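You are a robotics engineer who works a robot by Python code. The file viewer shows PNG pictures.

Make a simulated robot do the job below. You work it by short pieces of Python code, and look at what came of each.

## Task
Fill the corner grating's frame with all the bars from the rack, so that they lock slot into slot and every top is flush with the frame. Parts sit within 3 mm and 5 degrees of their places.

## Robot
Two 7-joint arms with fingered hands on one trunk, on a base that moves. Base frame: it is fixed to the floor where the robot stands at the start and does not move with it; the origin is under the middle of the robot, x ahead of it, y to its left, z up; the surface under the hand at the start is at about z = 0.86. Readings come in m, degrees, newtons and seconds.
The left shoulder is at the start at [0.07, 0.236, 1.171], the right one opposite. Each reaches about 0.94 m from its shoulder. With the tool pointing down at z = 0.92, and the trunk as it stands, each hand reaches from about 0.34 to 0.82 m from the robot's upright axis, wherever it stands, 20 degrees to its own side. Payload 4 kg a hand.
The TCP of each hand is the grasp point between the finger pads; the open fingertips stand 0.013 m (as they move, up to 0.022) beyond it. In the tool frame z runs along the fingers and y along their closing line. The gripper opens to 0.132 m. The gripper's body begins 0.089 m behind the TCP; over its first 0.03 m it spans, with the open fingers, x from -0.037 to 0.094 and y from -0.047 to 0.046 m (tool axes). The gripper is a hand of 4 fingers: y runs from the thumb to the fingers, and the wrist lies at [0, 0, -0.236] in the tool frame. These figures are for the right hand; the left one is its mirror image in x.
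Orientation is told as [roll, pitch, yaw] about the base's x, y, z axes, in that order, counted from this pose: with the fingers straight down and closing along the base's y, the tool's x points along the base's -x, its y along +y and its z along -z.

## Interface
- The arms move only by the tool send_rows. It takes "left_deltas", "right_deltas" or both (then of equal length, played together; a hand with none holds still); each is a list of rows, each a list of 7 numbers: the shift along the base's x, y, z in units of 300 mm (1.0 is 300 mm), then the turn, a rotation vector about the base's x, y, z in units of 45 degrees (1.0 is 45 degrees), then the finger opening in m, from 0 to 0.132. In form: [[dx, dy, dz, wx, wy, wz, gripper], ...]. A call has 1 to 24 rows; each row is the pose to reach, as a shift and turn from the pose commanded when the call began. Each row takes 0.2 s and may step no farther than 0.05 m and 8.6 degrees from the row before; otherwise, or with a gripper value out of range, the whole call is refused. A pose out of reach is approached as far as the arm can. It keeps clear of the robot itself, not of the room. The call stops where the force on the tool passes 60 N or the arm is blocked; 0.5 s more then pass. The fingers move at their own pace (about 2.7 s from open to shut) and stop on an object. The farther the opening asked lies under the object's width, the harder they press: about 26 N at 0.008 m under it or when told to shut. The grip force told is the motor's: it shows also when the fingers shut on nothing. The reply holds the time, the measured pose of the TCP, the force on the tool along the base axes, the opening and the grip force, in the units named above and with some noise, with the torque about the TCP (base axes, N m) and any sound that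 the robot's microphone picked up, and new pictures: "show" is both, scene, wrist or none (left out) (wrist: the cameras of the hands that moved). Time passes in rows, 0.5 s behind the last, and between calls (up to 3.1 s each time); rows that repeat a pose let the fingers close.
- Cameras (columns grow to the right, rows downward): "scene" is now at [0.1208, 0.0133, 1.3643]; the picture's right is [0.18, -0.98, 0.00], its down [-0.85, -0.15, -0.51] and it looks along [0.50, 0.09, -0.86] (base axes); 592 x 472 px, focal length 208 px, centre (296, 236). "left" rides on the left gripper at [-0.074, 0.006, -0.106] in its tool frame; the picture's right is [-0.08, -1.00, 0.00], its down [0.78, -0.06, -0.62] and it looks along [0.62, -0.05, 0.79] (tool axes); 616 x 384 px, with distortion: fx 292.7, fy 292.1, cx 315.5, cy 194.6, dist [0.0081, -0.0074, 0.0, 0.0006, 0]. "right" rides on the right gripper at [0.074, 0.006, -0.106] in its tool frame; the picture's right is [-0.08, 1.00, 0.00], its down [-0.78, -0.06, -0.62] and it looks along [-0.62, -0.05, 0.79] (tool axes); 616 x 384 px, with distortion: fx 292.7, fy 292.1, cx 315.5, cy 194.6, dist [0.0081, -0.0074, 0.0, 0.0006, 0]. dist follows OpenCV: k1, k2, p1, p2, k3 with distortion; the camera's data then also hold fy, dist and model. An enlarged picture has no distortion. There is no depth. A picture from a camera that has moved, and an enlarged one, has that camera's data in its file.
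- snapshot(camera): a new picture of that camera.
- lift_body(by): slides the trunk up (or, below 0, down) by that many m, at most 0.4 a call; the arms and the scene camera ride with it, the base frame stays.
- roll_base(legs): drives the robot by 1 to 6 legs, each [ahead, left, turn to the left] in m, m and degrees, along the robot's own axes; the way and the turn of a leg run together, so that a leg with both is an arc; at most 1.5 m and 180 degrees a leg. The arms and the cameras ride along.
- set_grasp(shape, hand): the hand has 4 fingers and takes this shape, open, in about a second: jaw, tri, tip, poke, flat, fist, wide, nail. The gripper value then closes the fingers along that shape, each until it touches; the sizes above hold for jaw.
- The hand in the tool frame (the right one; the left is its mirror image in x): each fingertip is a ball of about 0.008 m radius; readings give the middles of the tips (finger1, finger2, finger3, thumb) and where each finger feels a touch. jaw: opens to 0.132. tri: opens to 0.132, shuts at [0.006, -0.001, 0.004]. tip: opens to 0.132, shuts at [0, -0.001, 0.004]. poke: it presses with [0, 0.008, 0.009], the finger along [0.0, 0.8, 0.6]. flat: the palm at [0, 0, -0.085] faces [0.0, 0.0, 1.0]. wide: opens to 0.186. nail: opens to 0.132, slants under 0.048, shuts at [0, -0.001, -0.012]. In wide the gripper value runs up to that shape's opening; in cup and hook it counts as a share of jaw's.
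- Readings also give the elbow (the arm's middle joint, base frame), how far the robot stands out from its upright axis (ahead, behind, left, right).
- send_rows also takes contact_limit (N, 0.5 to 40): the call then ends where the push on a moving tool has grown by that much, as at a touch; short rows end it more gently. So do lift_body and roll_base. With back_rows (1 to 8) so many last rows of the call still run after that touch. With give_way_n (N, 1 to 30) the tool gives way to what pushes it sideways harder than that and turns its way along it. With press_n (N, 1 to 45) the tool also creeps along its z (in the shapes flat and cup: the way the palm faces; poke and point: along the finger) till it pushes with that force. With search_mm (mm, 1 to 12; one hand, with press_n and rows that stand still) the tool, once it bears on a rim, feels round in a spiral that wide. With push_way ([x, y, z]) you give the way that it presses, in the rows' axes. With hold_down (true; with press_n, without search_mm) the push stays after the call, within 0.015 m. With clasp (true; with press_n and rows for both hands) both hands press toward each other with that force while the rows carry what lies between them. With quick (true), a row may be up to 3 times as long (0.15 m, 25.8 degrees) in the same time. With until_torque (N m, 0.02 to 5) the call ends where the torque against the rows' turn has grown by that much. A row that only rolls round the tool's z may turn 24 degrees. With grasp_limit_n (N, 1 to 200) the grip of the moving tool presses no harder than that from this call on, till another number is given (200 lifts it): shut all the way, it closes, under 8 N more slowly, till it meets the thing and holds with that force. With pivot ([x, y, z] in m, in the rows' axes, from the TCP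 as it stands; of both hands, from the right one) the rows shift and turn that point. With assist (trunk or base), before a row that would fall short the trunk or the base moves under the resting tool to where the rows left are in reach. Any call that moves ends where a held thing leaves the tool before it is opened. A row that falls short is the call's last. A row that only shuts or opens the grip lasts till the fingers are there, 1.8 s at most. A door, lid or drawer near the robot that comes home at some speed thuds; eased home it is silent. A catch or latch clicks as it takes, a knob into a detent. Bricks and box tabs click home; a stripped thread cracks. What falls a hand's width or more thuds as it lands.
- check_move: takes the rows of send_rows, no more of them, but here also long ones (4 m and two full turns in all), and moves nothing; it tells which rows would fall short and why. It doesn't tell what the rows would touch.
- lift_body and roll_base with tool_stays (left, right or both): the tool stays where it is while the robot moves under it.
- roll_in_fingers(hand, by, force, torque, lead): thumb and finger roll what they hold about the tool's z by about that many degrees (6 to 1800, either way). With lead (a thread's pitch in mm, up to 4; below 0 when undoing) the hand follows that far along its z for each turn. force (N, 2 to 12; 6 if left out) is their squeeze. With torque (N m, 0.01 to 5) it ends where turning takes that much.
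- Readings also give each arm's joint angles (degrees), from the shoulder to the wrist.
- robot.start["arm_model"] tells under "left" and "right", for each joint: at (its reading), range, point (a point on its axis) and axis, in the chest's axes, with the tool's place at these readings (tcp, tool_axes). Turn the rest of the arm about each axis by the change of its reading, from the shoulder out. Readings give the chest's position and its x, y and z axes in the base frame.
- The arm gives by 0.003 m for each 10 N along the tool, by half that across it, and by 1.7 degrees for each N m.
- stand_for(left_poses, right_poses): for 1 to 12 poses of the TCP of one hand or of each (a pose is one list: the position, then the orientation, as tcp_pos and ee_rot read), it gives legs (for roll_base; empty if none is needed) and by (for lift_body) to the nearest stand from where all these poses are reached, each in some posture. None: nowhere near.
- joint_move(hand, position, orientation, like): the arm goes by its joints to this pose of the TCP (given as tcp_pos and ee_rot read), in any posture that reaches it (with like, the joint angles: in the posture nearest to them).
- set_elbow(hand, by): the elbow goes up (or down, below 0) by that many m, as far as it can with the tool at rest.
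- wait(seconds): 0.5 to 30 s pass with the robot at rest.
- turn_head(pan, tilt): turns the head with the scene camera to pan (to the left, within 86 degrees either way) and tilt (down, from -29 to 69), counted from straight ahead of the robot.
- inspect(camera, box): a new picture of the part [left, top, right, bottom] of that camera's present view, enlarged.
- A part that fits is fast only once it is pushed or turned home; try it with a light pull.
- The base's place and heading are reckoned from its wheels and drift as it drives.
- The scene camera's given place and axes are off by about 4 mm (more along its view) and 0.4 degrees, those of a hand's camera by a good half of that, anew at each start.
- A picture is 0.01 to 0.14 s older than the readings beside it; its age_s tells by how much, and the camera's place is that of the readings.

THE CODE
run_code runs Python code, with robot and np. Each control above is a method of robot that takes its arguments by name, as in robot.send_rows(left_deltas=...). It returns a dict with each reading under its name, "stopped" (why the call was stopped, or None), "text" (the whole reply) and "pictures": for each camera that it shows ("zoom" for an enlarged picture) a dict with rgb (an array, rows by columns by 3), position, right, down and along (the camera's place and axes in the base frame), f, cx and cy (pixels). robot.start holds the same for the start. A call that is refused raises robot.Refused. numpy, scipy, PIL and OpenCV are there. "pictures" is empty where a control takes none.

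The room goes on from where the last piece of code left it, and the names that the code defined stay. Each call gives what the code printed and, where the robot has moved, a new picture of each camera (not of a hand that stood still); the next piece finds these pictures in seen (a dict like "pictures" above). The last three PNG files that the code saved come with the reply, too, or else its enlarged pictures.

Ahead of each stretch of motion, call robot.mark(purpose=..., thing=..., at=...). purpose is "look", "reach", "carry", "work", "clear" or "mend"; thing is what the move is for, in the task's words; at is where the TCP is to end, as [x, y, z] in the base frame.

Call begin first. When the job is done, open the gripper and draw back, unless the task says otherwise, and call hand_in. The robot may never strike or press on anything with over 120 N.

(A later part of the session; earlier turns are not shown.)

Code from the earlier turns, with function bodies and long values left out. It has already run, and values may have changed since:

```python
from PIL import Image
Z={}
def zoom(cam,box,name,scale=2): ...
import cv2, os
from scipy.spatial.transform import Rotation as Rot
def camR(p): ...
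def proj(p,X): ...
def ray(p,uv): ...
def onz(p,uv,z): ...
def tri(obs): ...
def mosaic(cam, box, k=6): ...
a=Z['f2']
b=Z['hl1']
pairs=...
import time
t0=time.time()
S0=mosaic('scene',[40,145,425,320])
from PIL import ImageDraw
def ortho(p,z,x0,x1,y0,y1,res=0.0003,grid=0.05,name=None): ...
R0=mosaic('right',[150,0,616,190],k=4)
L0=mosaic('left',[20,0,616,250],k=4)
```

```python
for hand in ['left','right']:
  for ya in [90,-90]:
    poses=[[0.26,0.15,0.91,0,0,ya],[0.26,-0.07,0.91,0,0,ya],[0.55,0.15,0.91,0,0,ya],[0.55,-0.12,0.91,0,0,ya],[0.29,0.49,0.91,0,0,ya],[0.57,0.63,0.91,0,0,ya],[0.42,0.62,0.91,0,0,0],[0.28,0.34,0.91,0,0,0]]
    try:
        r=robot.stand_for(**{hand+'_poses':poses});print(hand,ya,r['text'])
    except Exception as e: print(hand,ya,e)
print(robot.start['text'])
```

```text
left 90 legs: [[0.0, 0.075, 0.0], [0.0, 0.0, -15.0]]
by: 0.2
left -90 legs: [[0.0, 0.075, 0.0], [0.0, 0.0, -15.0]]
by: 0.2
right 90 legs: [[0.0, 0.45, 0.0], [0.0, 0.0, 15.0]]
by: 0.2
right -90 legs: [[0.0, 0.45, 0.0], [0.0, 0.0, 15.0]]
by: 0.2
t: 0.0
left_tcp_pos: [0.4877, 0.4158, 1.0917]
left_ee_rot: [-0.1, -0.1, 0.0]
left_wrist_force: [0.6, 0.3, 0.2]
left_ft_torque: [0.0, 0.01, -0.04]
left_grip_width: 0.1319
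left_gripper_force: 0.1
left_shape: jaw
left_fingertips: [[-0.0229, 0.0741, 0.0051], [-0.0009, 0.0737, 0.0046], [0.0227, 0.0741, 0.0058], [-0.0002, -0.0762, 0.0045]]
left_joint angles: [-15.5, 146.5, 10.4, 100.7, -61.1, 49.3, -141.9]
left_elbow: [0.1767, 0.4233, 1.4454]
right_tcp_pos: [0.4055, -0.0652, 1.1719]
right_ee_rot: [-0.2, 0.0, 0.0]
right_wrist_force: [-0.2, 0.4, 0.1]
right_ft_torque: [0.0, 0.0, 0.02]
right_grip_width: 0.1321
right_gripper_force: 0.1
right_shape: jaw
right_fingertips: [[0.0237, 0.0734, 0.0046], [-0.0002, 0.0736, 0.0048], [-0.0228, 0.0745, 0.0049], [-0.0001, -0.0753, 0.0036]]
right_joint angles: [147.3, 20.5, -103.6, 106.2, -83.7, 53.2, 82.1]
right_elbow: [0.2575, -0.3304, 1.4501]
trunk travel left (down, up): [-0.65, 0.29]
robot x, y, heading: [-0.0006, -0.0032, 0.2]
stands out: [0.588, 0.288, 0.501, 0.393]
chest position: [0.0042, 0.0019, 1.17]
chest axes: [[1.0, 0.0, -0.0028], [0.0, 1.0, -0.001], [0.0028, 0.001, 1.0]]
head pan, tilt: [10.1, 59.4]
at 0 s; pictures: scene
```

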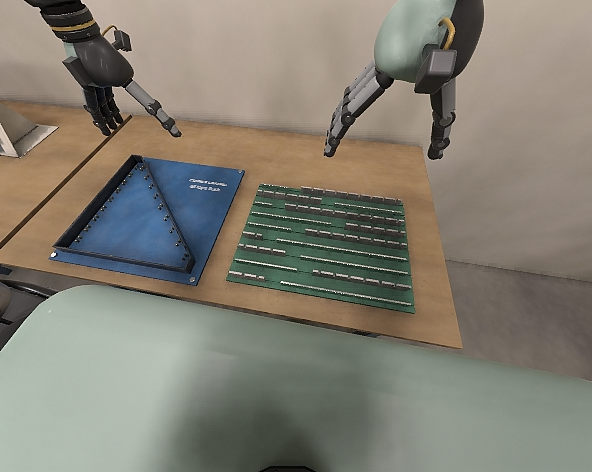

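```python
AM=robot.start['arm_model']
def fk(hand,q):
    m=AM[hand];R=np.eye(3);t=np.zeros(3);pts=[];axs=[]
    for i in range(7):
        a=np.array(m['axis'][i]);a=a/np.linalg.norm(a);p=np.array(m['point'][i])
        pts.append(R@p+t);axs.append(R@a)
        Ri=Rot.from_rotvec(a*np.radians(q[i]-m['at'][i])).as_matrix()
        t=R@(p-Ri@p)+t;R=R@Ri
    return R@np.array(m['tcp'])+t,R@np.array(m['tool_axes']).T,np.array(pts),np.array(axs)
R00=np.diag([-1.,1,-1])
def Rtool(rpy): return Rot.from_euler('xyz',rpy,degrees=True).as_matrix()@R00
def ik(hand,P,R,q0,iters=150):
    m=AM[hand];lo,hi=np.array(m['range']).T;q=np.array(q0,float);mid=(lo+hi)/2;half=(hi-lo)/2
    for it in range(iters):
        p,Rr,pts,axs=fk(hand,q)
        e=np.r_[P-p,0.3*Rot.from_matrix(R@Rr.T).as_rotvec()]
        J=np.vstack([np.cross(axs,p-pts).T,0.3*axs.T])
        Jp=J.T@np.linalg.inv(J@J.T+1e-5*np.eye(6))
        u=(q-mid)/half;g=-u**7*0.3/np.radians(half)
        dq=Jp@e+(np.eye(7)-np.linalg.pinv(J)@J)@g*(1 if it<iters-8 else 0)
        n=np.abs(dq).max()
        if n>0.2:dq*=0.2/n
        q=np.clip(q+np.degrees(dq),lo,hi)
    p,Rr,pts,axs=fk(hand,q)
    return q,np.linalg.norm(np.r_[P-p,0.3*Rot.from_matrix(R@Rr.T).as_rotvec()]),np.min(np.minimum(q-lo,hi-q)),pts[3]
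tests=[(0.26,0.15),(0.26,-0.07),(0.55,0.15),(0.55,-0.07),(0.29,0.49),(0.57,0.63),(0.42,0.62),(0.28,0.34)]
for st in [(0,0,0),(0,0,0.1),(0,0,0.2),(-0.08,0.05,0.2)]:
    print(st)
    for x,y in tests:
        q,e,mg,el=ik('left',np.array([x-st[0]-0.004,y-st[1]-0.002,0.91-1.17-st[2]]),Rtool([0,0,0]),AM['left']['at'],80)
        print(x,y,q.round(0),round(e,4),round(mg),el.round(2))
r=robot.check_move(left_deltas=[[0,0,0,0,0,1,0.1],[0,0,0,0,0,2,0.1],[0,0,0,0,0,3,0.1],[0,0,0,0,0,4,0.1],[0,0,0,0,0,5,0.1],[0,0,0,0,0,6,0.1]]);print(r)
r=robot.check_move(left_deltas=[[0,0,0,0,0,-1,0.1],[0,0,0,0,0,-2,0.1],[0,0,0,0,0,-3,0.1],[0,0,0,0,0,-4,0.1]]);print(r['text'])
```

```text
(0, 0, 0)
0.26 0.15 [-50. 145.  66. 144. -61.  13. -62.] 0.1203 0 [0.3  0.41 0.19]
0.26 -0.07 [-63. 147.  83. 136. -64.  12. -41.] 0.2425 0 [0.34 0.4  0.14]
0.55 0.15 [ -66.  147.   63.   97.  -72.   20. -111.] 0.0507 0 [0.35 0.4  0.11]
0.55 -0.07 [-66. 147.  70.  91. -70.  20. -92.] 0.284 0 [0.35 0.4  0.12]
0.29 0.49 [  18.  125.  -35.  132.  -58.   16. -149.] 0.0 12 [0.03 0.53 0.19]
0.57 0.63 [ -54.  143.   -9.   61.  -24.   56. -146.] 0.0 4 [0.31 0.45 0.14]
0.42 0.62 [ -22.  133.  -21.   94.  -38.   36. -158.] 0.0 14 [0.18 0.5  0.2 ]
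0.28 0.34 [  -1.  122.   -1.  144.  -61.   13. -115.] 0.0731 0 [0.1  0.53 0.18]
(0, 0, 0.1)
0.26 0.15 [-66. 147.  54. 144. -61. -12. -65.] 0.1088 0 [0.35 0.4  0.11]
0.26 -0.07 [-66. 147.  72. 137. -63.  -5. -41.] 0.3047 0 [0.35 0.4  0.12]
0.55 0.15 [ -66.  147.   52.   97.  -58.   14. -109.] 0.1001 0 [0.35 0.4  0.11]
0.55 -0.07 [-66. 147.  63.  93. -60.  13. -89.] 0.3213 0 [0.35 0.4  0.11]
0.29 0.49 [   0.  118.  -37.  128.  -45.    3. -150.] 0.0 16 [0.09 0.55 0.15]
0.57 0.63 [ -66.  141.   -5.   57.  -15.   50. -140.] 0.0123 0 [0.32 0.46 0.08]
0.42 0.62 [ -38.  129.  -18.   91.  -27.   29. -153.] 0.0 18 [0.22 0.51 0.15]
0.28 0.34 [ -32.  117.    5.  144.  -54.  -10. -118.] 0.0212 0 [0.18 0.54 0.12]
(0, 0, 0.2)
0.26 0.15 [-66. 147.  39. 142. -48. -28. -74.] 0.1673 0 [0.35 0.41 0.1 ]
0.26 -0.07 [-66. 147.  61. 136. -59. -21. -43.] 0.3867 0 [0.35 0.4  0.11]
0.55 0.15 [ -66.  147.   42.   94.  -45.    9. -107.] 0.1879 0 [0.35 0.41 0.1 ]
0.55 -0.07 [-66. 147.  55.  93. -50.   6. -88.] 0.3838 0 [0.35 0.4  0.11]
0.29 0.49 [ -27.  110.  -24.  120.  -36.   -6. -153.] 0.0 19 [0.14 0.56 0.08]
0.57 0.63 [ -66.  140.   -2.   53.   -6.   45. -134.] 0.1736 0 [0.32 0.46 0.08]
0.42 0.62 [ -59.  126.   -9.   84.  -18.   24. -150.] 0.0 7 [0.26 0.52 0.08]
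0.28 0.34 [ -60.  125.    8.  135.  -35.  -22. -124.] 0.0 6 [0.26 0.52 0.07]
(-0.08, 0.05, 0.2)
0.26 0.15 [-66. 147.  46. 129. -49. -15. -78.] 0.1846 0 [0.35 0.4  0.11]
0.26 -0.07 [-66. 147.  62. 123. -56. -12. -56.] 0.4058 0 [0.35 0.4  0.11]
0.55 0.15 [ -66.  147.   45.   80.  -45.   16. -109.] 0.2863 0 [0.35 0.4  0.1 ]
0.55 -0.07 [-66. 147.  55.  81. -49.  12. -91.] 0.4734 0 [0.35 0.4  0.11]
0.29 0.49 [ -53.  123.    4.  115.  -34.   -2. -138.] 0.0 13 [0.24 0.53 0.09]
0.57 0.63 [ -66.  147.    0.   44.   -5.   50. -126.] 0.2496 0 [0.35 0.42 0.09]
0.42 0.62 [ -66.  135.    2.   77.  -20.   28. -142.] 0.0231 0 [0.3  0.48 0.07]
0.28 0.34 [ -66.  139.   21.  127.  -36.  -12. -112.] 0.008 0 [0.32 0.45 0.08]
{'stopped': None, 'text': 'every row is in reach\nleft fingertips at the last pose, as now bent (base frame): [[0.56, 0.392, 1.087], [0.56, 0.415, 1.087], [0.56, 0.438, 1.087], [0.41, 0.415, 1.088]]', 'every row is in reach': '', 'left fingertips at the last pose, as now bent (base frame)': [[0.56, 0.392, 1.087], [0.56, 0.415, 1.087], [0.56, 0.438, 1.087], [0.41, 0.415, 1.088]], 'pictures': {}}
left hand would fall short: row 1, 2, 3, 4 (row 1: joint 2, 7 at its end (1 is at the shoulder); short by 0.002 m and 14.0 degrees; another posture of the arm reaches the last pose; with assist the robot looks for a place from which the rows are in reach)
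left fingertips at the last pose, as now bent (base frame): [[0.463, 0.341, 1.087], [0.486, 0.341, 1.087], [0.509, 0.341, 1.087], [0.486, 0.491, 1.088]]
at 0 s; pictures: scene
```

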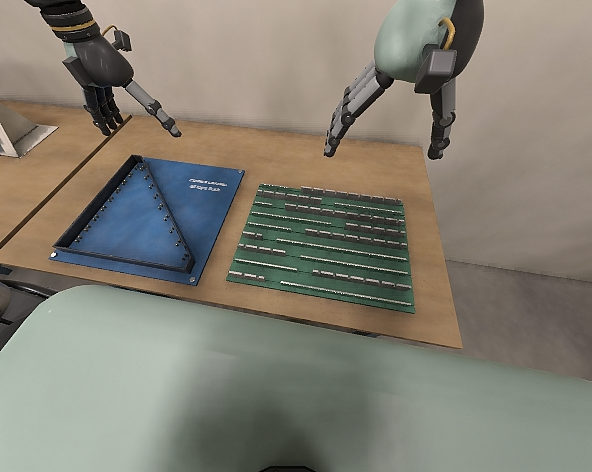

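```python
for hand,seed in [('left',[100,20,80,100,60,50,0]),('right',AM['right']['at'])]:
  for st in ([(0,0,0.1),(0,0,0.2),(-0.06,0.05,0.2),(-0.08,0.0,0.15)] if hand=='left' else [(-0.06,0.4,0.2)]):
    print(hand,st)
    for x,y in tests:
        q,e,mg,el=ik(hand,np.array([x-st[0]-0.004,y-st[1]-0.002,0.91-1.17-st[2]]),Rtool([0,0,0]),seed,60)
        print(x,y,q.round(0),round(e,4),round(mg),el.round(2))
```

```text
left (0, 0, 0.1)
0.26 0.15 [142. -23. 147. 144.  38. -13. -84.] 0.2759 0 [0.29 0.11 0.24]
0.26 -0.07 [104.   3. 127. 144. -84. 115. -81.] 0.9554 0 [0.41 0.28 0.06]
0.55 0.15 [122. -23. 147. 100.  43.  19. -59.] 0.1275 0 [0.36 0.11 0.15]
0.55 -0.07 [129. -23. 147. 104.  44.  16. -34.] 0.3929 0 [0.34 0.11 0.18]
0.29 0.49 [ 110.    2.  116.  128.   57.    1. -126.] 0.0 16 [0.4  0.28 0.11]
0.57 0.63 [ 96.  29. 129.  38.  66.  36. -73.] 0.0 18 [0.36 0.42 0.02]
0.42 0.62 [ 106.   17.  116.   86.   60.   17. -104.] 0.0 24 [0.38 0.36 0.08]
0.28 0.34 [ 122.  -13.  138.  144.   42.   -9. -115.] 0.0236 0 [0.37 0.17 0.16]
left (0, 0, 0.2)
0.26 0.15 [112. -23. 147. 144.  29. -34. -68.] 0.2837 0 [0.38 0.11 0.1 ]
0.26 -0.07 [ 37. -23. 147. 144. -84. -22. 116.] 0.8368 0 [ 0.24  0.11 -0.28]
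0.55 0.15 [107. -23. 147.  92.  37.  13. -58.] 0.1196 0 [0.39 0.11 0.07]
0.55 -0.07 [115. -23. 147.  99.  34.  11. -35.] 0.4208 0 [0.37 0.11 0.12]
0.29 0.49 [  92.    3.  122.  118.   60.  -13. -117.] 0.0 24 [ 0.41  0.28 -0.  ]
0.57 0.63 [ 82.  35. 147.  25.  54.  42. -78.] 0.0034 0 [ 0.34  0.45 -0.06]
0.42 0.62 [ 89.  18. 118.  76.  63.   5. -95.] 0.0 21 [ 0.39  0.37 -0.02]
0.28 0.34 [ 101.  -14.  141.  135.   45.  -23. -106.] 0.0 6 [0.41 0.17 0.04]
left (-0.06, 0.05, 0.2)
0.26 0.15 [119. -23. 147. 144.  26. -27. -54.] 0.3712 0 [0.37 0.11 0.13]
0.26 -0.07 [ 98. -23. 147. 144. -37. -56.  49.] 0.8552 0 [0.39 0.11 0.02]
0.55 0.15 [101. -23. 147.  73.  39.  24. -48.] 0.1044 0 [0.39 0.11 0.04]
0.55 -0.07 [ 97. -23. 147.  57.  41.  32. -23.] 0.2913 0 [0.39 0.11 0.01]
0.29 0.49 [  95.   -7.  126.  117.   56.  -10. -105.] 0.0 16 [0.41 0.22 0.01]
0.57 0.63 [ 83.  31. 147.  22.  38.  56. -86.] 0.1366 0 [ 0.35  0.43 -0.06]
0.42 0.62 [ 88.  10. 118.  73.  63.   6. -85.] 0.0 21 [ 0.4   0.32 -0.02]
0.28 0.34 [107. -23. 147. 129.  39. -16. -90.] 0.0083 0 [0.39 0.11 0.07]
left (-0.08, 0.0, 0.15)
0.26 0.15 [125. -23. 147. 142.  35. -15. -67.] 0.2475 0 [0.35 0.11 0.17]
0.26 -0.07 [ 20. -23.  10. 134.  63. 107.  70.] 0.9115 0 [ 0.21  0.1  -0.29]
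0.55 0.15 [106. -23. 147.  73.  44.  27. -51.] 0.0337 0 [0.39 0.11 0.06]
0.55 -0.07 [102. -23. 147.  57.  47.  34. -24.] 0.2197 0 [0.39 0.11 0.04]
0.29 0.49 [ 101.   -1.  120.  113.   58.   -0. -108.] 0.0 22 [0.41 0.25 0.05]
0.57 0.63 [  82.   34.  147.    6.    0.   77. -122.] 0.2802 0 [ 0.34  0.44 -0.06]
0.42 0.62 [ 94.  19. 119.  63.  64.  17. -85.] 0.0 20 [0.39 0.38 0.01]
0.28 0.34 [ 114.  -16.  142.  130.   41.   -6. -100.] 0.0 5 [0.39 0.16 0.12]
right (-0.06, 0.4, 0.2)
0.26 0.15 [  83.   57. -116.  132.  -67.  -24.   71.] 0.0 12 [ 0.28 -0.51 -0.04]
0.26 -0.07 [  76.   90. -106.  116.  -63.  -13.   23.] 0.0 21 [ 0.09 -0.58 -0.02]
0.55 0.15 [  87.   29. -115.   69.  -64.    7.   42.] 0.0 20 [ 0.38 -0.38 -0.03]
0.55 -0.07 [  84.   42. -115.   50.  -65.   14.   12.] 0.0 19 [ 0.34 -0.45 -0.04]
0.29 0.49 [  87.   -8. -115.   99.  -66.   -6.  106.] 0.0 15 [ 0.41 -0.16 -0.03]
0.57 0.63 [  82.  -21. -147.   15.   -1.   64.  126.] 0.242 0 [ 0.38 -0.1  -0.07]
0.42 0.62 [  80.  -23. -115.   38.  -71.   10.   74.] 0.1207 0 [ 0.37 -0.07 -0.07]
0.28 0.34 [  89.   16. -120.  120.  -64.  -15.  101.] 0.0 20 [ 0.41 -0.3  -0.02]
at 0 s; pictures: none, as the robot has not moved
```

```python
for hand,seed in [('left',[90,30,-110,100,-65,0,0]),('left',[90,30,60,100,-65,0,0])]:
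  for st in [(0,0,0.1),(0,0,0.2),(-0.06,0.05,0.2)]:
    print(hand,st)
    for x,y in tests:
        q,e,mg,el=ik(hand,np.array([x-st[0]-0.004,y-st[1]-0.002,0.91-1.17-st[2]]),Rtool([0,0,0]),seed,60)
        print(x,y,q.round(0),round(e,4),round(mg),el.round(2))
```

```text
left (0, 0, 0.1)
0.26 0.15 [ 106.   28. -121.  144.  -66.  -12.  -64.] 0.0593 0 [0.38 0.38 0.07]
0.26 -0.07 [ 105.  -11. -109.  123.  -63.    1.  -49.] 0.0 12 [0.39 0.14 0.08]
0.55 0.15 [ 104.   25. -121.   94.  -65.   11. -112.] 0.0 19 [0.39 0.36 0.07]
0.55 -0.07 [ 101.   -8. -118.   70.  -65.   20. -101.] 0.0 15 [0.4  0.16 0.05]
0.29 0.49 [  57.  103.  -72.  127.  -74.   -3. -155.] 0.0 10 [0.03 0.58 0.03]
0.57 0.63 [ 103.   47. -147.   44.  -57.   41. -172.] 0.0267 0 [0.32 0.48 0.03]
0.42 0.62 [ 115.   82. -129.   82.  -77.    5. -172.] 0.0409 0 [0.14 0.57 0.02]
0.28 0.34 [ 103.   84. -116.  144.  -81.  -10. -119.] 0.0152 0 [0.13 0.58 0.  ]
left (0, 0, 0.2)
0.26 0.15 [  85.   30. -124.  138.  -67.  -29.  -77.] 0.0 6 [ 0.38  0.38 -0.04]
0.26 -0.07 [  86.  -11. -116.  113.  -67.  -13.  -58.] 0.0 12 [ 0.4   0.14 -0.03]
0.55 0.15 [  89.   24. -117.   85.  -63.    2. -118.] 0.0 21 [ 0.4   0.35 -0.02]
0.55 -0.07 [  86.  -10. -116.   58.  -66.    9. -109.] 0.0 13 [ 0.4   0.15 -0.04]
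0.29 0.49 [  71.   96. -103.  118.  -60.  -13. -161.] 0.0 11 [ 0.06  0.58 -0.  ]
0.57 0.63 [  85.   43. -144.   32.  -47.   43. -171.] 0.0 1 [ 0.33  0.46 -0.05]
0.42 0.62 [  99.   76. -132.   78.  -58.    9. -172.] 0.0241 0 [ 0.18  0.57 -0.  ]
0.28 0.34 [  73.   79. -109.  134.  -66.  -26. -130.] 0.0 10 [ 0.15  0.57 -0.04]
left (-0.06, 0.05, 0.2)
0.26 0.15 [  88.   22. -121.  126.  -64.  -20.  -80.] 0.0 18 [ 0.4   0.34 -0.03]
0.26 -0.07 [  86.  -14. -114.   97.  -68.   -7.  -70.] 0.0 9 [ 0.4   0.12 -0.04]
0.55 0.15 [  88.   10. -119.   64.  -63.   11. -123.] 0.0 21 [ 0.41  0.27 -0.03]
0.55 -0.07 [  83.  -23. -147.   26.  -46.   47.  -99.] 0.0754 0 [ 0.37  0.08 -0.06]
0.29 0.49 [  79.   83. -108.  116.  -64.  -13. -150.] 0.0 20 [ 0.13  0.58 -0.02]
0.57 0.63 [  77.   29. -147.   14.  -38.   59. -158.] 0.0598 0 [ 0.36  0.39 -0.09]
0.42 0.62 [  92.   67. -123.   74.  -60.    9. -170.] 0.0 2 [ 0.23  0.54 -0.01]
0.28 0.34 [  82.   63. -114.  128.  -67.  -21. -119.] 0.0 16 [ 0.25  0.53 -0.04]
left (0, 0, 0.1)
0.26 0.15 [-66. 147.  66. 124.  84. 115. 169.] 0.6638 0 [0.35 0.4  0.11]
0.26 -0.07 [-66. 147.  77. 117.  84. 115. 172.] 0.696 0 [0.35 0.4  0.12]
0.55 0.15 [  92.   -5. -147.   40.   84.  115.   76.] 0.3768 0 [ 0.41  0.19 -0.01]
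0.55 -0.07 [  72.  -23. -147.    2.   84.  115.   45.] 0.2006 0 [ 0.36  0.08 -0.12]
0.29 0.49 [-66. 147.  -5.  78.  84. 115. 102.] 0.7008 0 [0.34 0.43 0.09]
0.57 0.63 [  92.   56. -127.    7.    6.  115.  -87.] 0.4254 0 [ 0.28  0.51 -0.01]
0.42 0.62 [  79.   58. -138.   23.   84.  115.   -6.] 0.293 0 [ 0.26  0.52 -0.06]
0.28 0.34 [-66. 147.  39. 111.  84. 115. 128.] 0.6356 0 [0.35 0.41 0.1 ]
left (0, 0, 0.2)
0.26 0.15 [-66. 147.  48. 105.  84. 115. 156.] 0.7478 0 [0.35 0.4  0.11]
0.26 -0.07 [-66. 147.  61. 102.  84. 115. 172.] 0.8164 0 [0.35 0.4  0.11]
0.55 0.15 [  68.   -5. -147.    7.   84.  115.   54.] 0.3302 0 [ 0.38  0.18 -0.15]
0.55 -0.07 [  55.  -23. -147.    2.   84.  115.   22.] 0.2757 0 [ 0.31  0.08 -0.2 ]
0.29 0.49 [ -49.  135.  -27.  121.   -4.   -3. -141.] 0.0 12 [0.26 0.49 0.14]
0.57 0.63 [  89.   63. -119.   15.    7.  109.  -88.] 0.4971 6 [ 0.25  0.53 -0.02]
0.42 0.62 [  41.   40. -147.    2.   84.   89.   -7.] 0.3755 0 [ 0.23  0.44 -0.23]
0.28 0.34 [-66. 147.  18.  87.  84. 115. 128.] 0.7471 0 [0.35 0.42 0.1 ]
left (-0.06, 0.05, 0.2)
0.26 0.15 [-66. 147.  42.  90.  84. 115. 139.] 0.7282 0 [0.35 0.41 0.1 ]
0.26 -0.07 [-65. 147.  12. 129.  20.  -8. -59.] 0.451 0 [0.35 0.42 0.1 ]
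0.55 0.15 [  60.  -13. -147.    2.   84.  115.   17.] 0.2639 0 [ 0.34  0.14 -0.19]
0.55 -0.07 [  70.  -23. -147.    2.   44.   80.  -22.] 0.309 0 [ 0.35  0.08 -0.13]
0.29 0.49 [ -51.  129.   -6.  119.  -24.   -3. -136.] 0.0 15 [0.25 0.51 0.11]
0.57 0.63 [  71.   39. -143.    2.   24.   98. -102.] 0.1999 0 [ 0.32  0.44 -0.11]
0.42 0.62 [  54.   35. -139.    2.   84.  115.   -7.] 0.2768 0 [ 0.29  0.42 -0.19]
0.28 0.34 [-66. 147.  17.  78.  84. 115. 122.] 0.7312 0 [0.35 0.42 0.09]
at 0 s; pictures: none, as the robot has not moved
```

```python
from scipy.optimize import minimize
def ikm(hand,P,R,q0):
    lo,hi=np.array(AM[hand]['range']).T
    def con(x):
        p,Rr,_,_=fk(hand,x[:7]*50);return np.r_[(P-p)*3,Rot.from_matrix(R@Rr.T).as_rotvec()]
    r=minimize(lambda x:-x[7],np.r_[np.array(q0)/50,0],constraints=[{'type':'eq','fun':con},{'type':'ineq','fun':lambda x:np.r_[x[:7]-lo/50-x[7],hi/50-x[:7]-x[7]]}],method='SLSQP',options=dict(maxiter=60,ftol=1e-5))
    return r.x[:7]*50,r.x[7]*50,np.abs(con(r.x)).max()
PT={'T2':(0.26,0.155,90),'C8':(0.26,-0.073,90),'C4':(0.296,0.12,90),'T6':(0.296,-0.108,90),'C2':(0.548,0.157,90),'T8':(0.548,-0.072,90),'C5':(0.512,-0.123,90),'pT9':(0.293,0.49,90),'pT1':(0.577,0.63,90),'pT2':(0.541,0.612,90),'pT3':(0.506,0.595,270),'pC9':(0.42,0.62,180),'pC1':(0.283,0.34,180),'pC1b':(0.283,0.34,0),'pC3':(0.32,0.41,0)}
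for st in [(0,0,0.12),(0,0,0.16),(0,0,0.2),(0,0.05,0.16),(-0.03,0.05,0.16)]:
    out=[]
    for n,(x,y,ya) in PT.items():
        j7=np.clip(-110-60*(y-0.1)/0.5+ya,-170,170)
        res=[ikm('left',np.array([x-st[0]-0.004,y-st[1]-0.002,z-1.17-st[2]]),Rtool([0,0,ya]),[90,30+60*y,-115,100,-65,0,j7]) for z in (0.89,0.97)]
        out.append('%s %d/%d%s'%(n,res[0][1],res[1][1],'!' if max(res[0][2],res[1][2])>1e-3 else ''))
    print(st,out)
```

```text
(0, 0, 0.12) ['T2 -2/-9', 'C8 13/14', 'C4 5/-1', 'T6 11/12', 'C2 23/21', 'T8 15/15', 'C5 9/10', 'pT9 20/14', 'pT1 15/10', 'pT2 18/11', 'pT3 18/10', 'pC9 15/3', 'pC1 2/-4', 'pC1b 2/-4', 'pC3 10/8']
(0, 0, 0.16) ['T2 3/-6', 'C8 13/13', 'C4 10/1', 'T6 11/11', 'C2 24/22', 'T8 14/15', 'C5 9/10', 'pT9 23/17', 'pT1 10/13', 'pT2 22/15', 'pT3 22/14', 'pC9 21/9', 'pC1 7/-1', 'pC1b 7/-1', 'pC3 18/1']
(0, 0, 0.2) ['T2 9/-2', 'C8 13/13', 'C4 15/5', 'T6 11/11', 'C2 25/23', 'T8 13/15', 'C5 8/9', 'pT9 28/20', 'pT1 3/15', 'pT2 25/18', 'pT3 26/18', 'pC9 26/15', 'pC1 13/2', 'pC1b 13/2', 'pC3 23/10']
(0, 0.05, 0.16) ['T2 6/-2', 'C8 7/7', 'C4 14/6', 'T6 5/5', 'C2 24/23', 'T8 4/7', 'C5 -2/0', 'pT9 18/10', 'pT1 21/15', 'pT2 22/15', 'pT3 22/14', 'pC9 20/8', 'pC1 5/-4', 'pC1b 5/-4', 'pC3 14/6']
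(-0.03, 0.05, 0.16) ['T2 10/2', 'C8 9/9', 'C4 18/11', 'T6 6/6', 'C2 24/22', 'T8 -2/2', 'C5 -8/-4', 'pT9 17/14', 'pT1 14/14', 'pT2 22/16', 'pT3 22/15', 'pC9 21/11', 'pC1 9/0', 'pC1b 9/0', 'pC3 18/11']
at 0 s; pictures: none, as the robot has not moved
```

```python
ST=dict(robot.start)
def upd(r):
    ST.update({k:v for k,v in r.items() if k not in('pictures',)});return r
def brief(r,hand='left'):
    print('t',r['t'],'stop',r['stopped'],'|',r[hand+'_tcp_pos'],r[hand+'_ee_rot'],'F',r[hand+'_wrist_force'],'T',r[hand+'_ft_torque'],'w',r[hand+'_grip_width'],r[hand+'_gripper_force'],'q',r[hand+'_joint angles'],'chest',r['chest position'])
def ease(n):
    s=np.linspace(0,1,n+1)[1:];return 0.5*s+0.5*(3*s**2-2*s**3)
V={'S0':S0,'R0':R0,'L0':L0};START=dict(robot.start)
robot.mark(purpose='reach',thing='bars on the rack',at=[0.488,0.416,1.28])
r=upd(robot.lift_body(by=0.19));print(r['text'])
rows=[[-0.05/0.3*s,-0.30/0.3*s,-0.04/0.3*s,0,0,0,0.132] for s in ease(9)]
print(robot.check_move(right_deltas=rows)['text'])
```

```text
t: 2.9
left_tcp_pos: [0.4879, 0.4174, 1.2804]
left_ee_rot: [-0.1, 0.0, 0.0]
left_wrist_force: [-0.5, -0.4, -0.1]
left_ft_torque: [-0.01, 0.03, -0.02]
left_grip_width: 0.1319
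left_gripper_force: 0.1
left_shape: jaw
left_fingertips: [[-0.0229, 0.0741, 0.0051], [-0.0009, 0.0737, 0.0046], [0.0227, 0.0741, 0.0058], [-0.0002, -0.0762, 0.0045]]
left_joint angles: [-15.5, 146.5, 10.5, 100.7, -61.2, 49.3, -142.0]
left_elbow: [0.1781, 0.4237, 1.6346]
right_tcp_pos: [0.4062, -0.0661, 1.3615]
right_ee_rot: [-0.2, 0.0, 0.0]
right_wrist_force: [-0.1, -0.7, 0.4]
right_ft_torque: [0.0, 0.02, -0.01]
right_grip_width: 0.1321
right_gripper_force: 0.0
right_shape: jaw
right_fingertips: [[0.0237, 0.0734, 0.0046], [-0.0002, 0.0736, 0.0048], [-0.0228, 0.0745, 0.0049], [-0.0001, -0.0753, 0.0036]]
right_joint angles: [147.4, 20.4, -103.6, 106.2, -83.6, 53.3, 82.1]
right_elbow: [0.2571, -0.3294, 1.6416]
trunk travel left (down, up): [-0.84, 0.1]
robot x, y, heading: [-0.0006, -0.0032, 0.2]
stands out: [0.589, 0.288, 0.502, 0.392]
chest position: [0.0046, 0.0016, 1.3597]
chest axes: [[1.0, 0.0, -0.0032], [0.0, 1.0, -0.001], [0.0032, 0.001, 1.0]]
head pan, tilt: [10.1, 59.4]
right hand would fall short: row 7, 8, 9 (row 7: joint 1, 5 at its end (1 is at the shoulder); short by 0.033 m and 0.0 degrees; another posture of the arm reaches the last pose; with assist the robot looks for a place from which the rows are in reach)
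right fingertips at the last pose, as now bent (base frame): [[0.331, -0.294, 1.317], [0.354, -0.294, 1.317], [0.377, -0.294, 1.317], [0.354, -0.443, 1.318]]
at 3 s; pictures: scene, right, left
```

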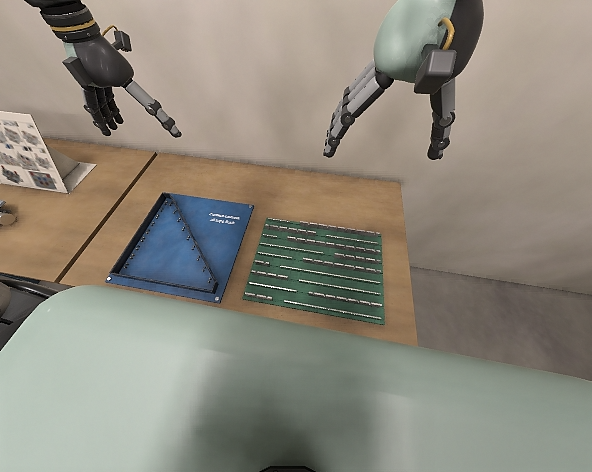

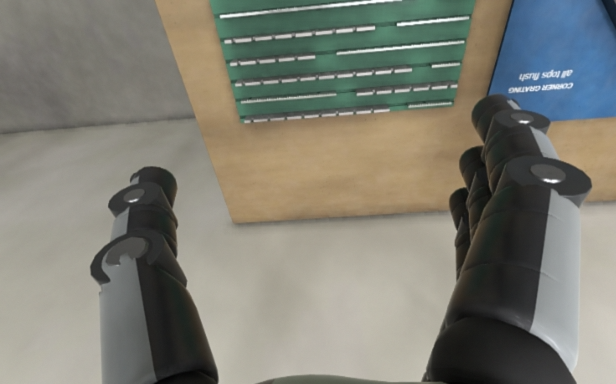

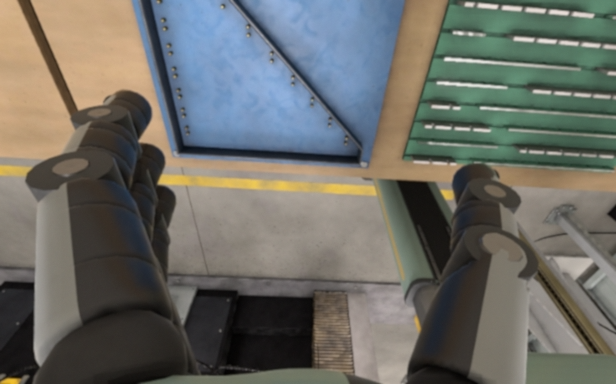

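```python
V['S1']=mosaic('scene',[98,185,392,330]);V['L1']=mosaic('left',[125,0,616,180],k=5);V['R1']=mosaic('right',[205,0,616,135],k=5)
for i in range(3):
    r=robot.snapshot(camera='left');print(r['pictures']['left']['position'],r['pictures']['left']['right'],r['text'][:200])
for d in [(-0.0,-0.27,-0.15),(0.0,-0.3,-0.2),(0.03,-0.3,-0.1)]:
    rows=[[d[0]/0.3*s,d[1]/0.3*s,d[2]/0.3*s,0,0,0,0.132] for s in ease(10)]
    print(d,robot.check_move(right_deltas=rows)['text'][:200])
ortho(V['S1'],0.9,0.2,0.64,0.26,0.70,res=0.0004,name='a.png');ortho(V['L1'],0.9,0.2,0.64,0.26,0.70,res=0.0004,name='b.png');
```

```text
[0.5624 0.4231 1.3857] [ 0.077  -0.997   0.0023] taken
[0.5624 0.4231 1.3857] [ 0.077  -0.997   0.0023] taken
[0.5624 0.4231 1.3857] [ 0.077  -0.997   0.0023] taken
(-0.0, -0.27, -0.15) every row is in reach
right fingertips at the last pose, as now bent (base frame): [[0.381, -0.264, 1.207], [0.404, -0.264, 1.207], [0.427, -0.264, 1.207], [0.404, -0.413, 1.208]]
(0.0, -0.3, -0.2) every row is in reach
right fingertips at the last pose, as now bent (base frame): [[0.381, -0.294, 1.157], [0.404, -0.294, 1.157], [0.427, -0.294, 1.157], [0.404, -0.443, 1.158]]
(0.03, -0.3, -0.1) every row is in reach
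right fingertips at the last pose, as now bent (base frame): [[0.411, -0.294, 1.257], [0.434, -0.294, 1.257], [0.457, -0.294, 1.257], [0.434, -0.443, 1.258]]
at 3 s; pictures: scene, a.png, b.png
```

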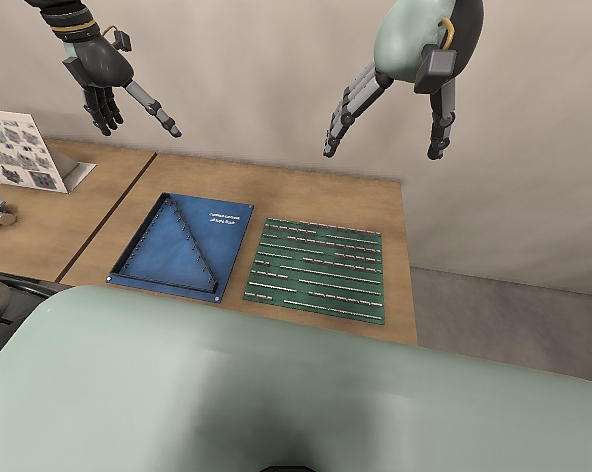

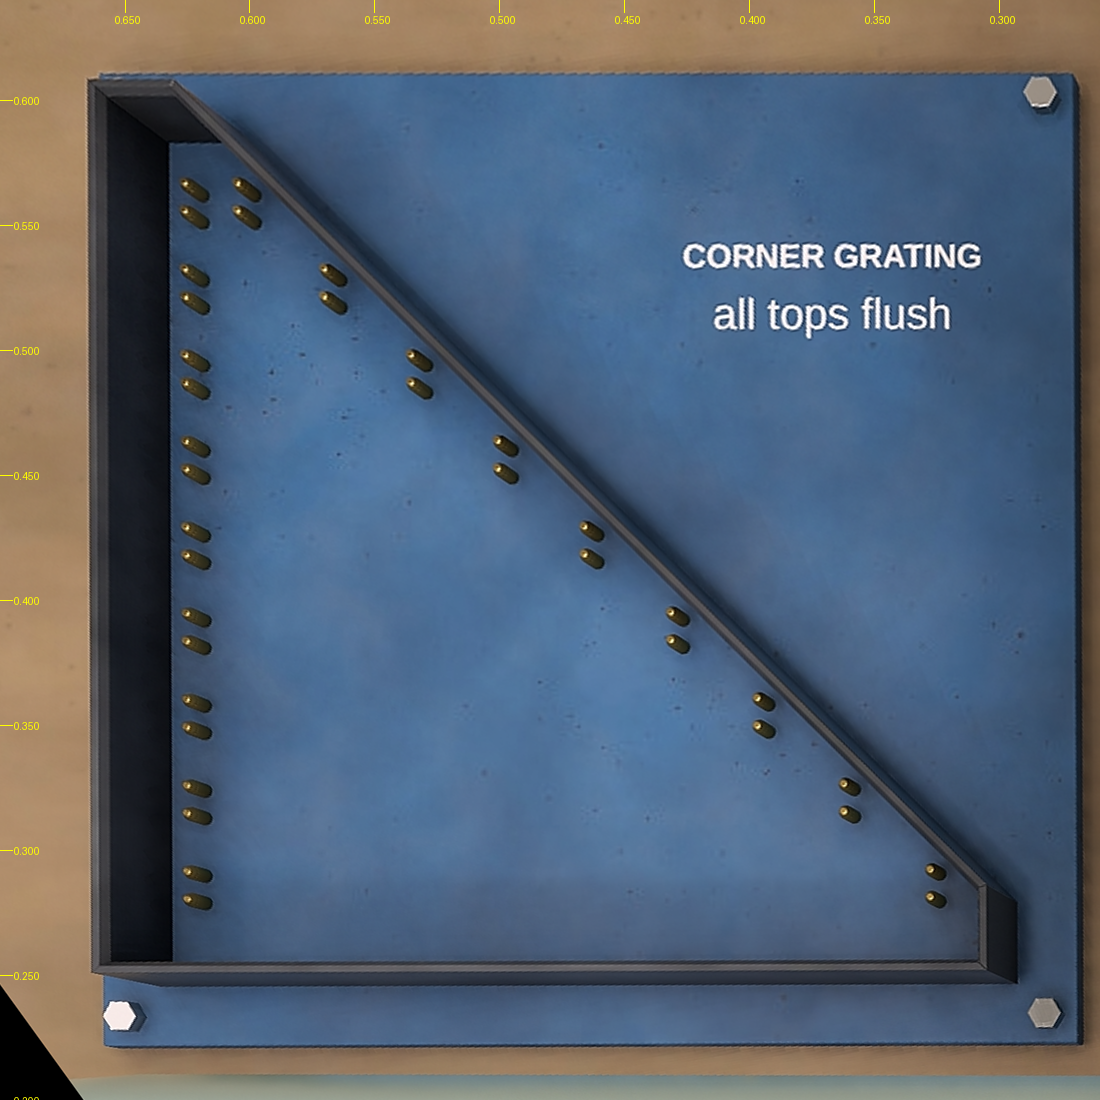

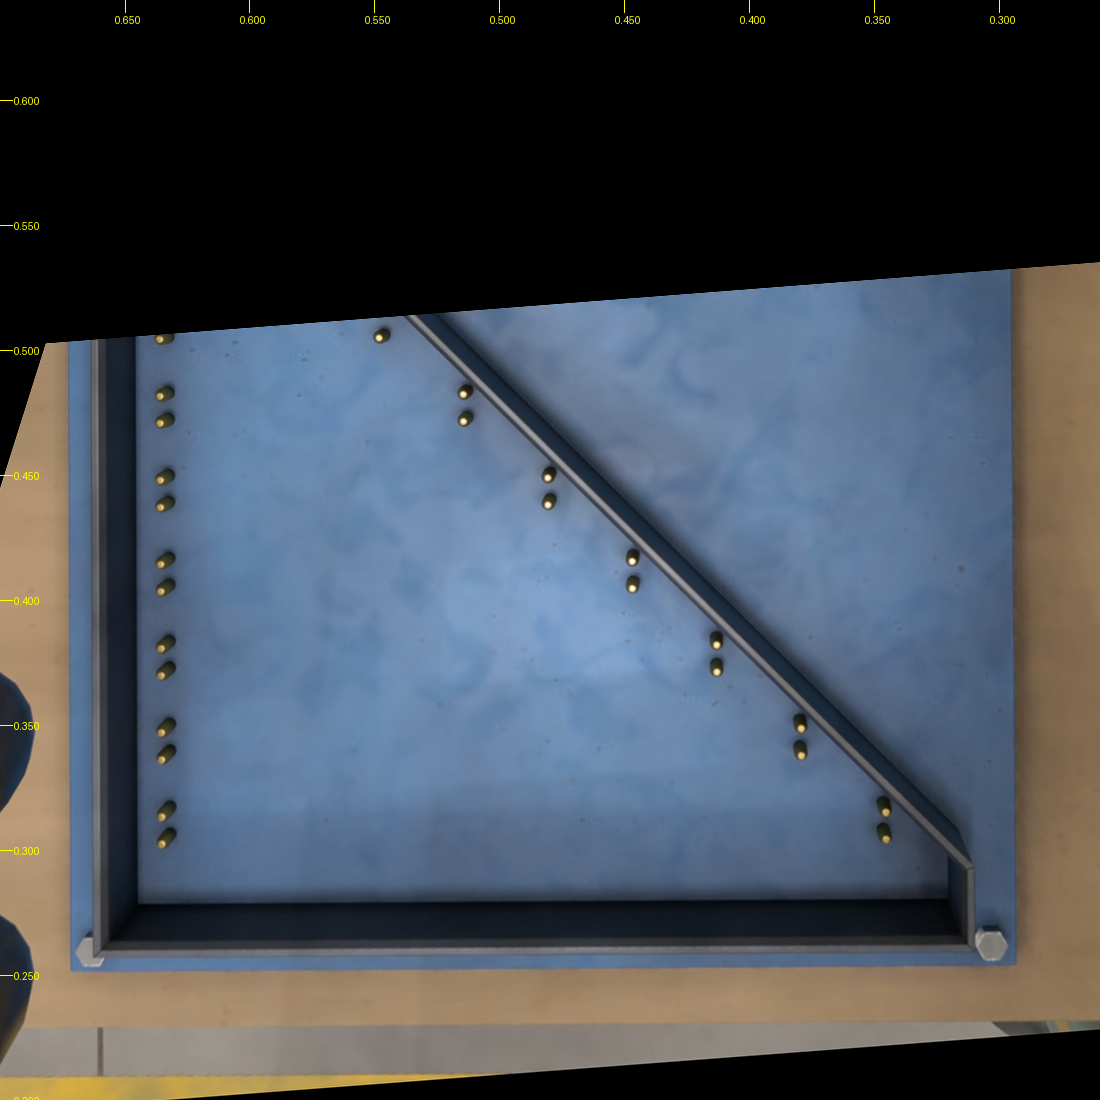

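```python
robot.mark(purpose='clear',thing='right hand, out of the way of the rack',at=[0.426,-0.366,1.22])
d=(0.02,-0.3,-0.14)
rows=[[d[0]/0.3*s,d[1]/0.3*s,d[2]/0.3*s,0,0,0,0.132] for s in ease(10)]
r=upd(robot.send_rows(right_deltas=rows));brief(r,'right')
q,mg,e=ikm('left',np.array([0.47-0.004,0.2,1.10-1.36]),Rtool([0,0,60]),[90,40,-118,105,-65,0,-60]);print(q,mg,e)
robot.mark(purpose='reach',thing='longest tall bar on the rack',at=[0.47,0.2,1.10])
try:
    r=upd(robot.joint_move(hand='left',position=[0.47,0.2,1.10],orientation=[0,0,60],like=[float(x) for x in q]));print(r['text'])
except robot.Refused as ex: print('refused',ex)
```

```text
t 5.9 stop None | [0.4257, -0.3679, 1.2227] [-0.2, 0.0, 0.0] F [-0.1, 0.5, 0.2] T [-0.01, -0.01, 0.01] w 0.1321 0.1 q [156.8, 57.4, -141.9, 119.0, -83.7, 30.8, 47.9] chest [0.0042, -0.0004, 1.3603]
[ 125.5313   36.898  -127.4241  118.0583  -64.4241   18.0994  -44.0559] 19.575903688248676 4.163719119487652e-08
t: 12.2
left_tcp_pos: [0.4694, 0.1993, 1.0991]
left_ee_rot: [0.0, 0.2, 59.9]
left_wrist_force: [-0.1, 1.1, 0.2]
left_ft_torque: [0.03, 0.0, -0.02]
left_grip_width: 0.132
left_gripper_force: 0.0
left_shape: jaw
left_fingertips: [[-0.0229, 0.0741, 0.0051], [-0.0009, 0.0737, 0.0046], [0.0227, 0.0741, 0.0058], [-0.0002, -0.0762, 0.0045]]
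left_joint angles: [123.7, 38.4, -124.1, 118.6, -67.3, 17.2, -44.4]
left_elbow: [0.3232, 0.4308, 1.5062]
right_tcp_pos: [0.4261, -0.3683, 1.2223]
right_ee_rot: [-0.1, 0.0, 0.0]
right_wrist_force: [-0.8, 0.6, -0.1]
right_ft_torque: [0.01, 0.02, 0.0]
right_grip_width: 0.1321
right_gripper_force: 0.0
right_shape: jaw
right_fingertips: [[0.0237, 0.0734, 0.0046], [-0.0002, 0.0736, 0.0048], [-0.0228, 0.0745, 0.0049], [-0.0001, -0.0753, 0.0036]]
right_joint angles: [156.8, 57.4, -142.0, 119.0, -83.6, 30.8, 47.9]
right_elbow: [0.1724, -0.5186, 1.5398]
trunk travel left (down, up): [-0.84, 0.1]
robot x, y, heading: [-0.0006, -0.0032, 0.2]
stands out: [0.55, 0.288, 0.51, 0.603]
chest position: [0.0041, -0.0011, 1.3601]
chest axes: [[1.0, 0.0, -0.003], [0.0, 1.0, 0.0006], [0.003, -0.0006, 1.0]]
head pan, tilt: [10.1, 59.4]
at 12 s; pictures: scene, right, left
```

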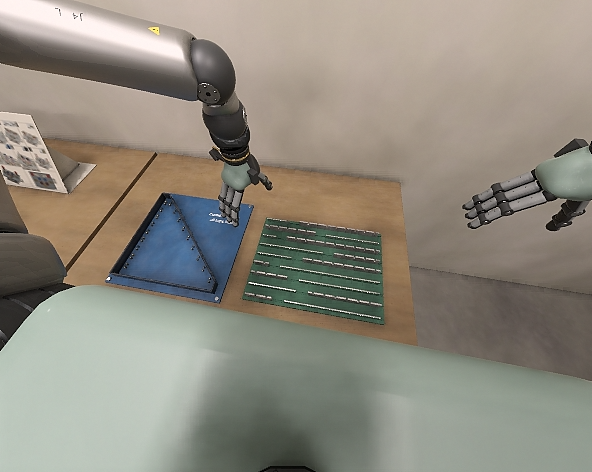

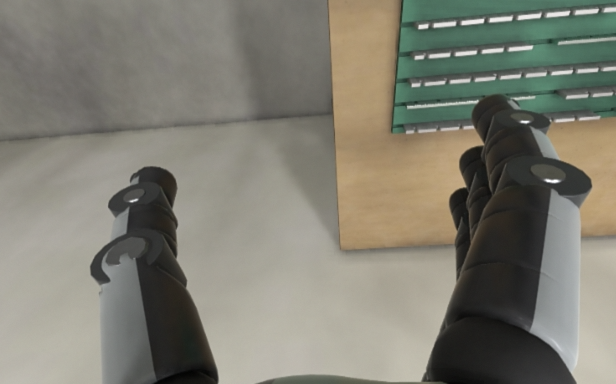

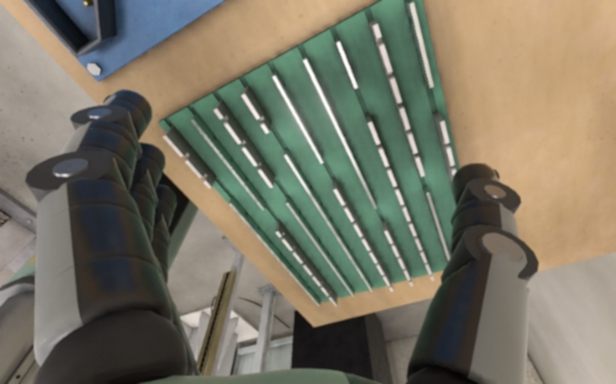

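```python
V['L2']=mosaic('left',[50,0,470,320],k=5);V['L2']['st']=dict(ST)
V['S2']=mosaic('scene',[98,185,392,330]);V['R2']=mosaic('right',[380,0,616,140],k=5)
Image.fromarray(V['L2']['rgb'][:1000,450:1800]).save('a.png')
Image.fromarray(V['L2']['rgb'][0:450,0:500]).resize((1000,900),Image.LANCZOS).save('b.png')
ortho(V['L2'],0.9,0.2,0.62,-0.25,0.22,res=0.0004,name='c.png');
```

```text
at 12 s; pictures: a.png, b.png, c.png
```

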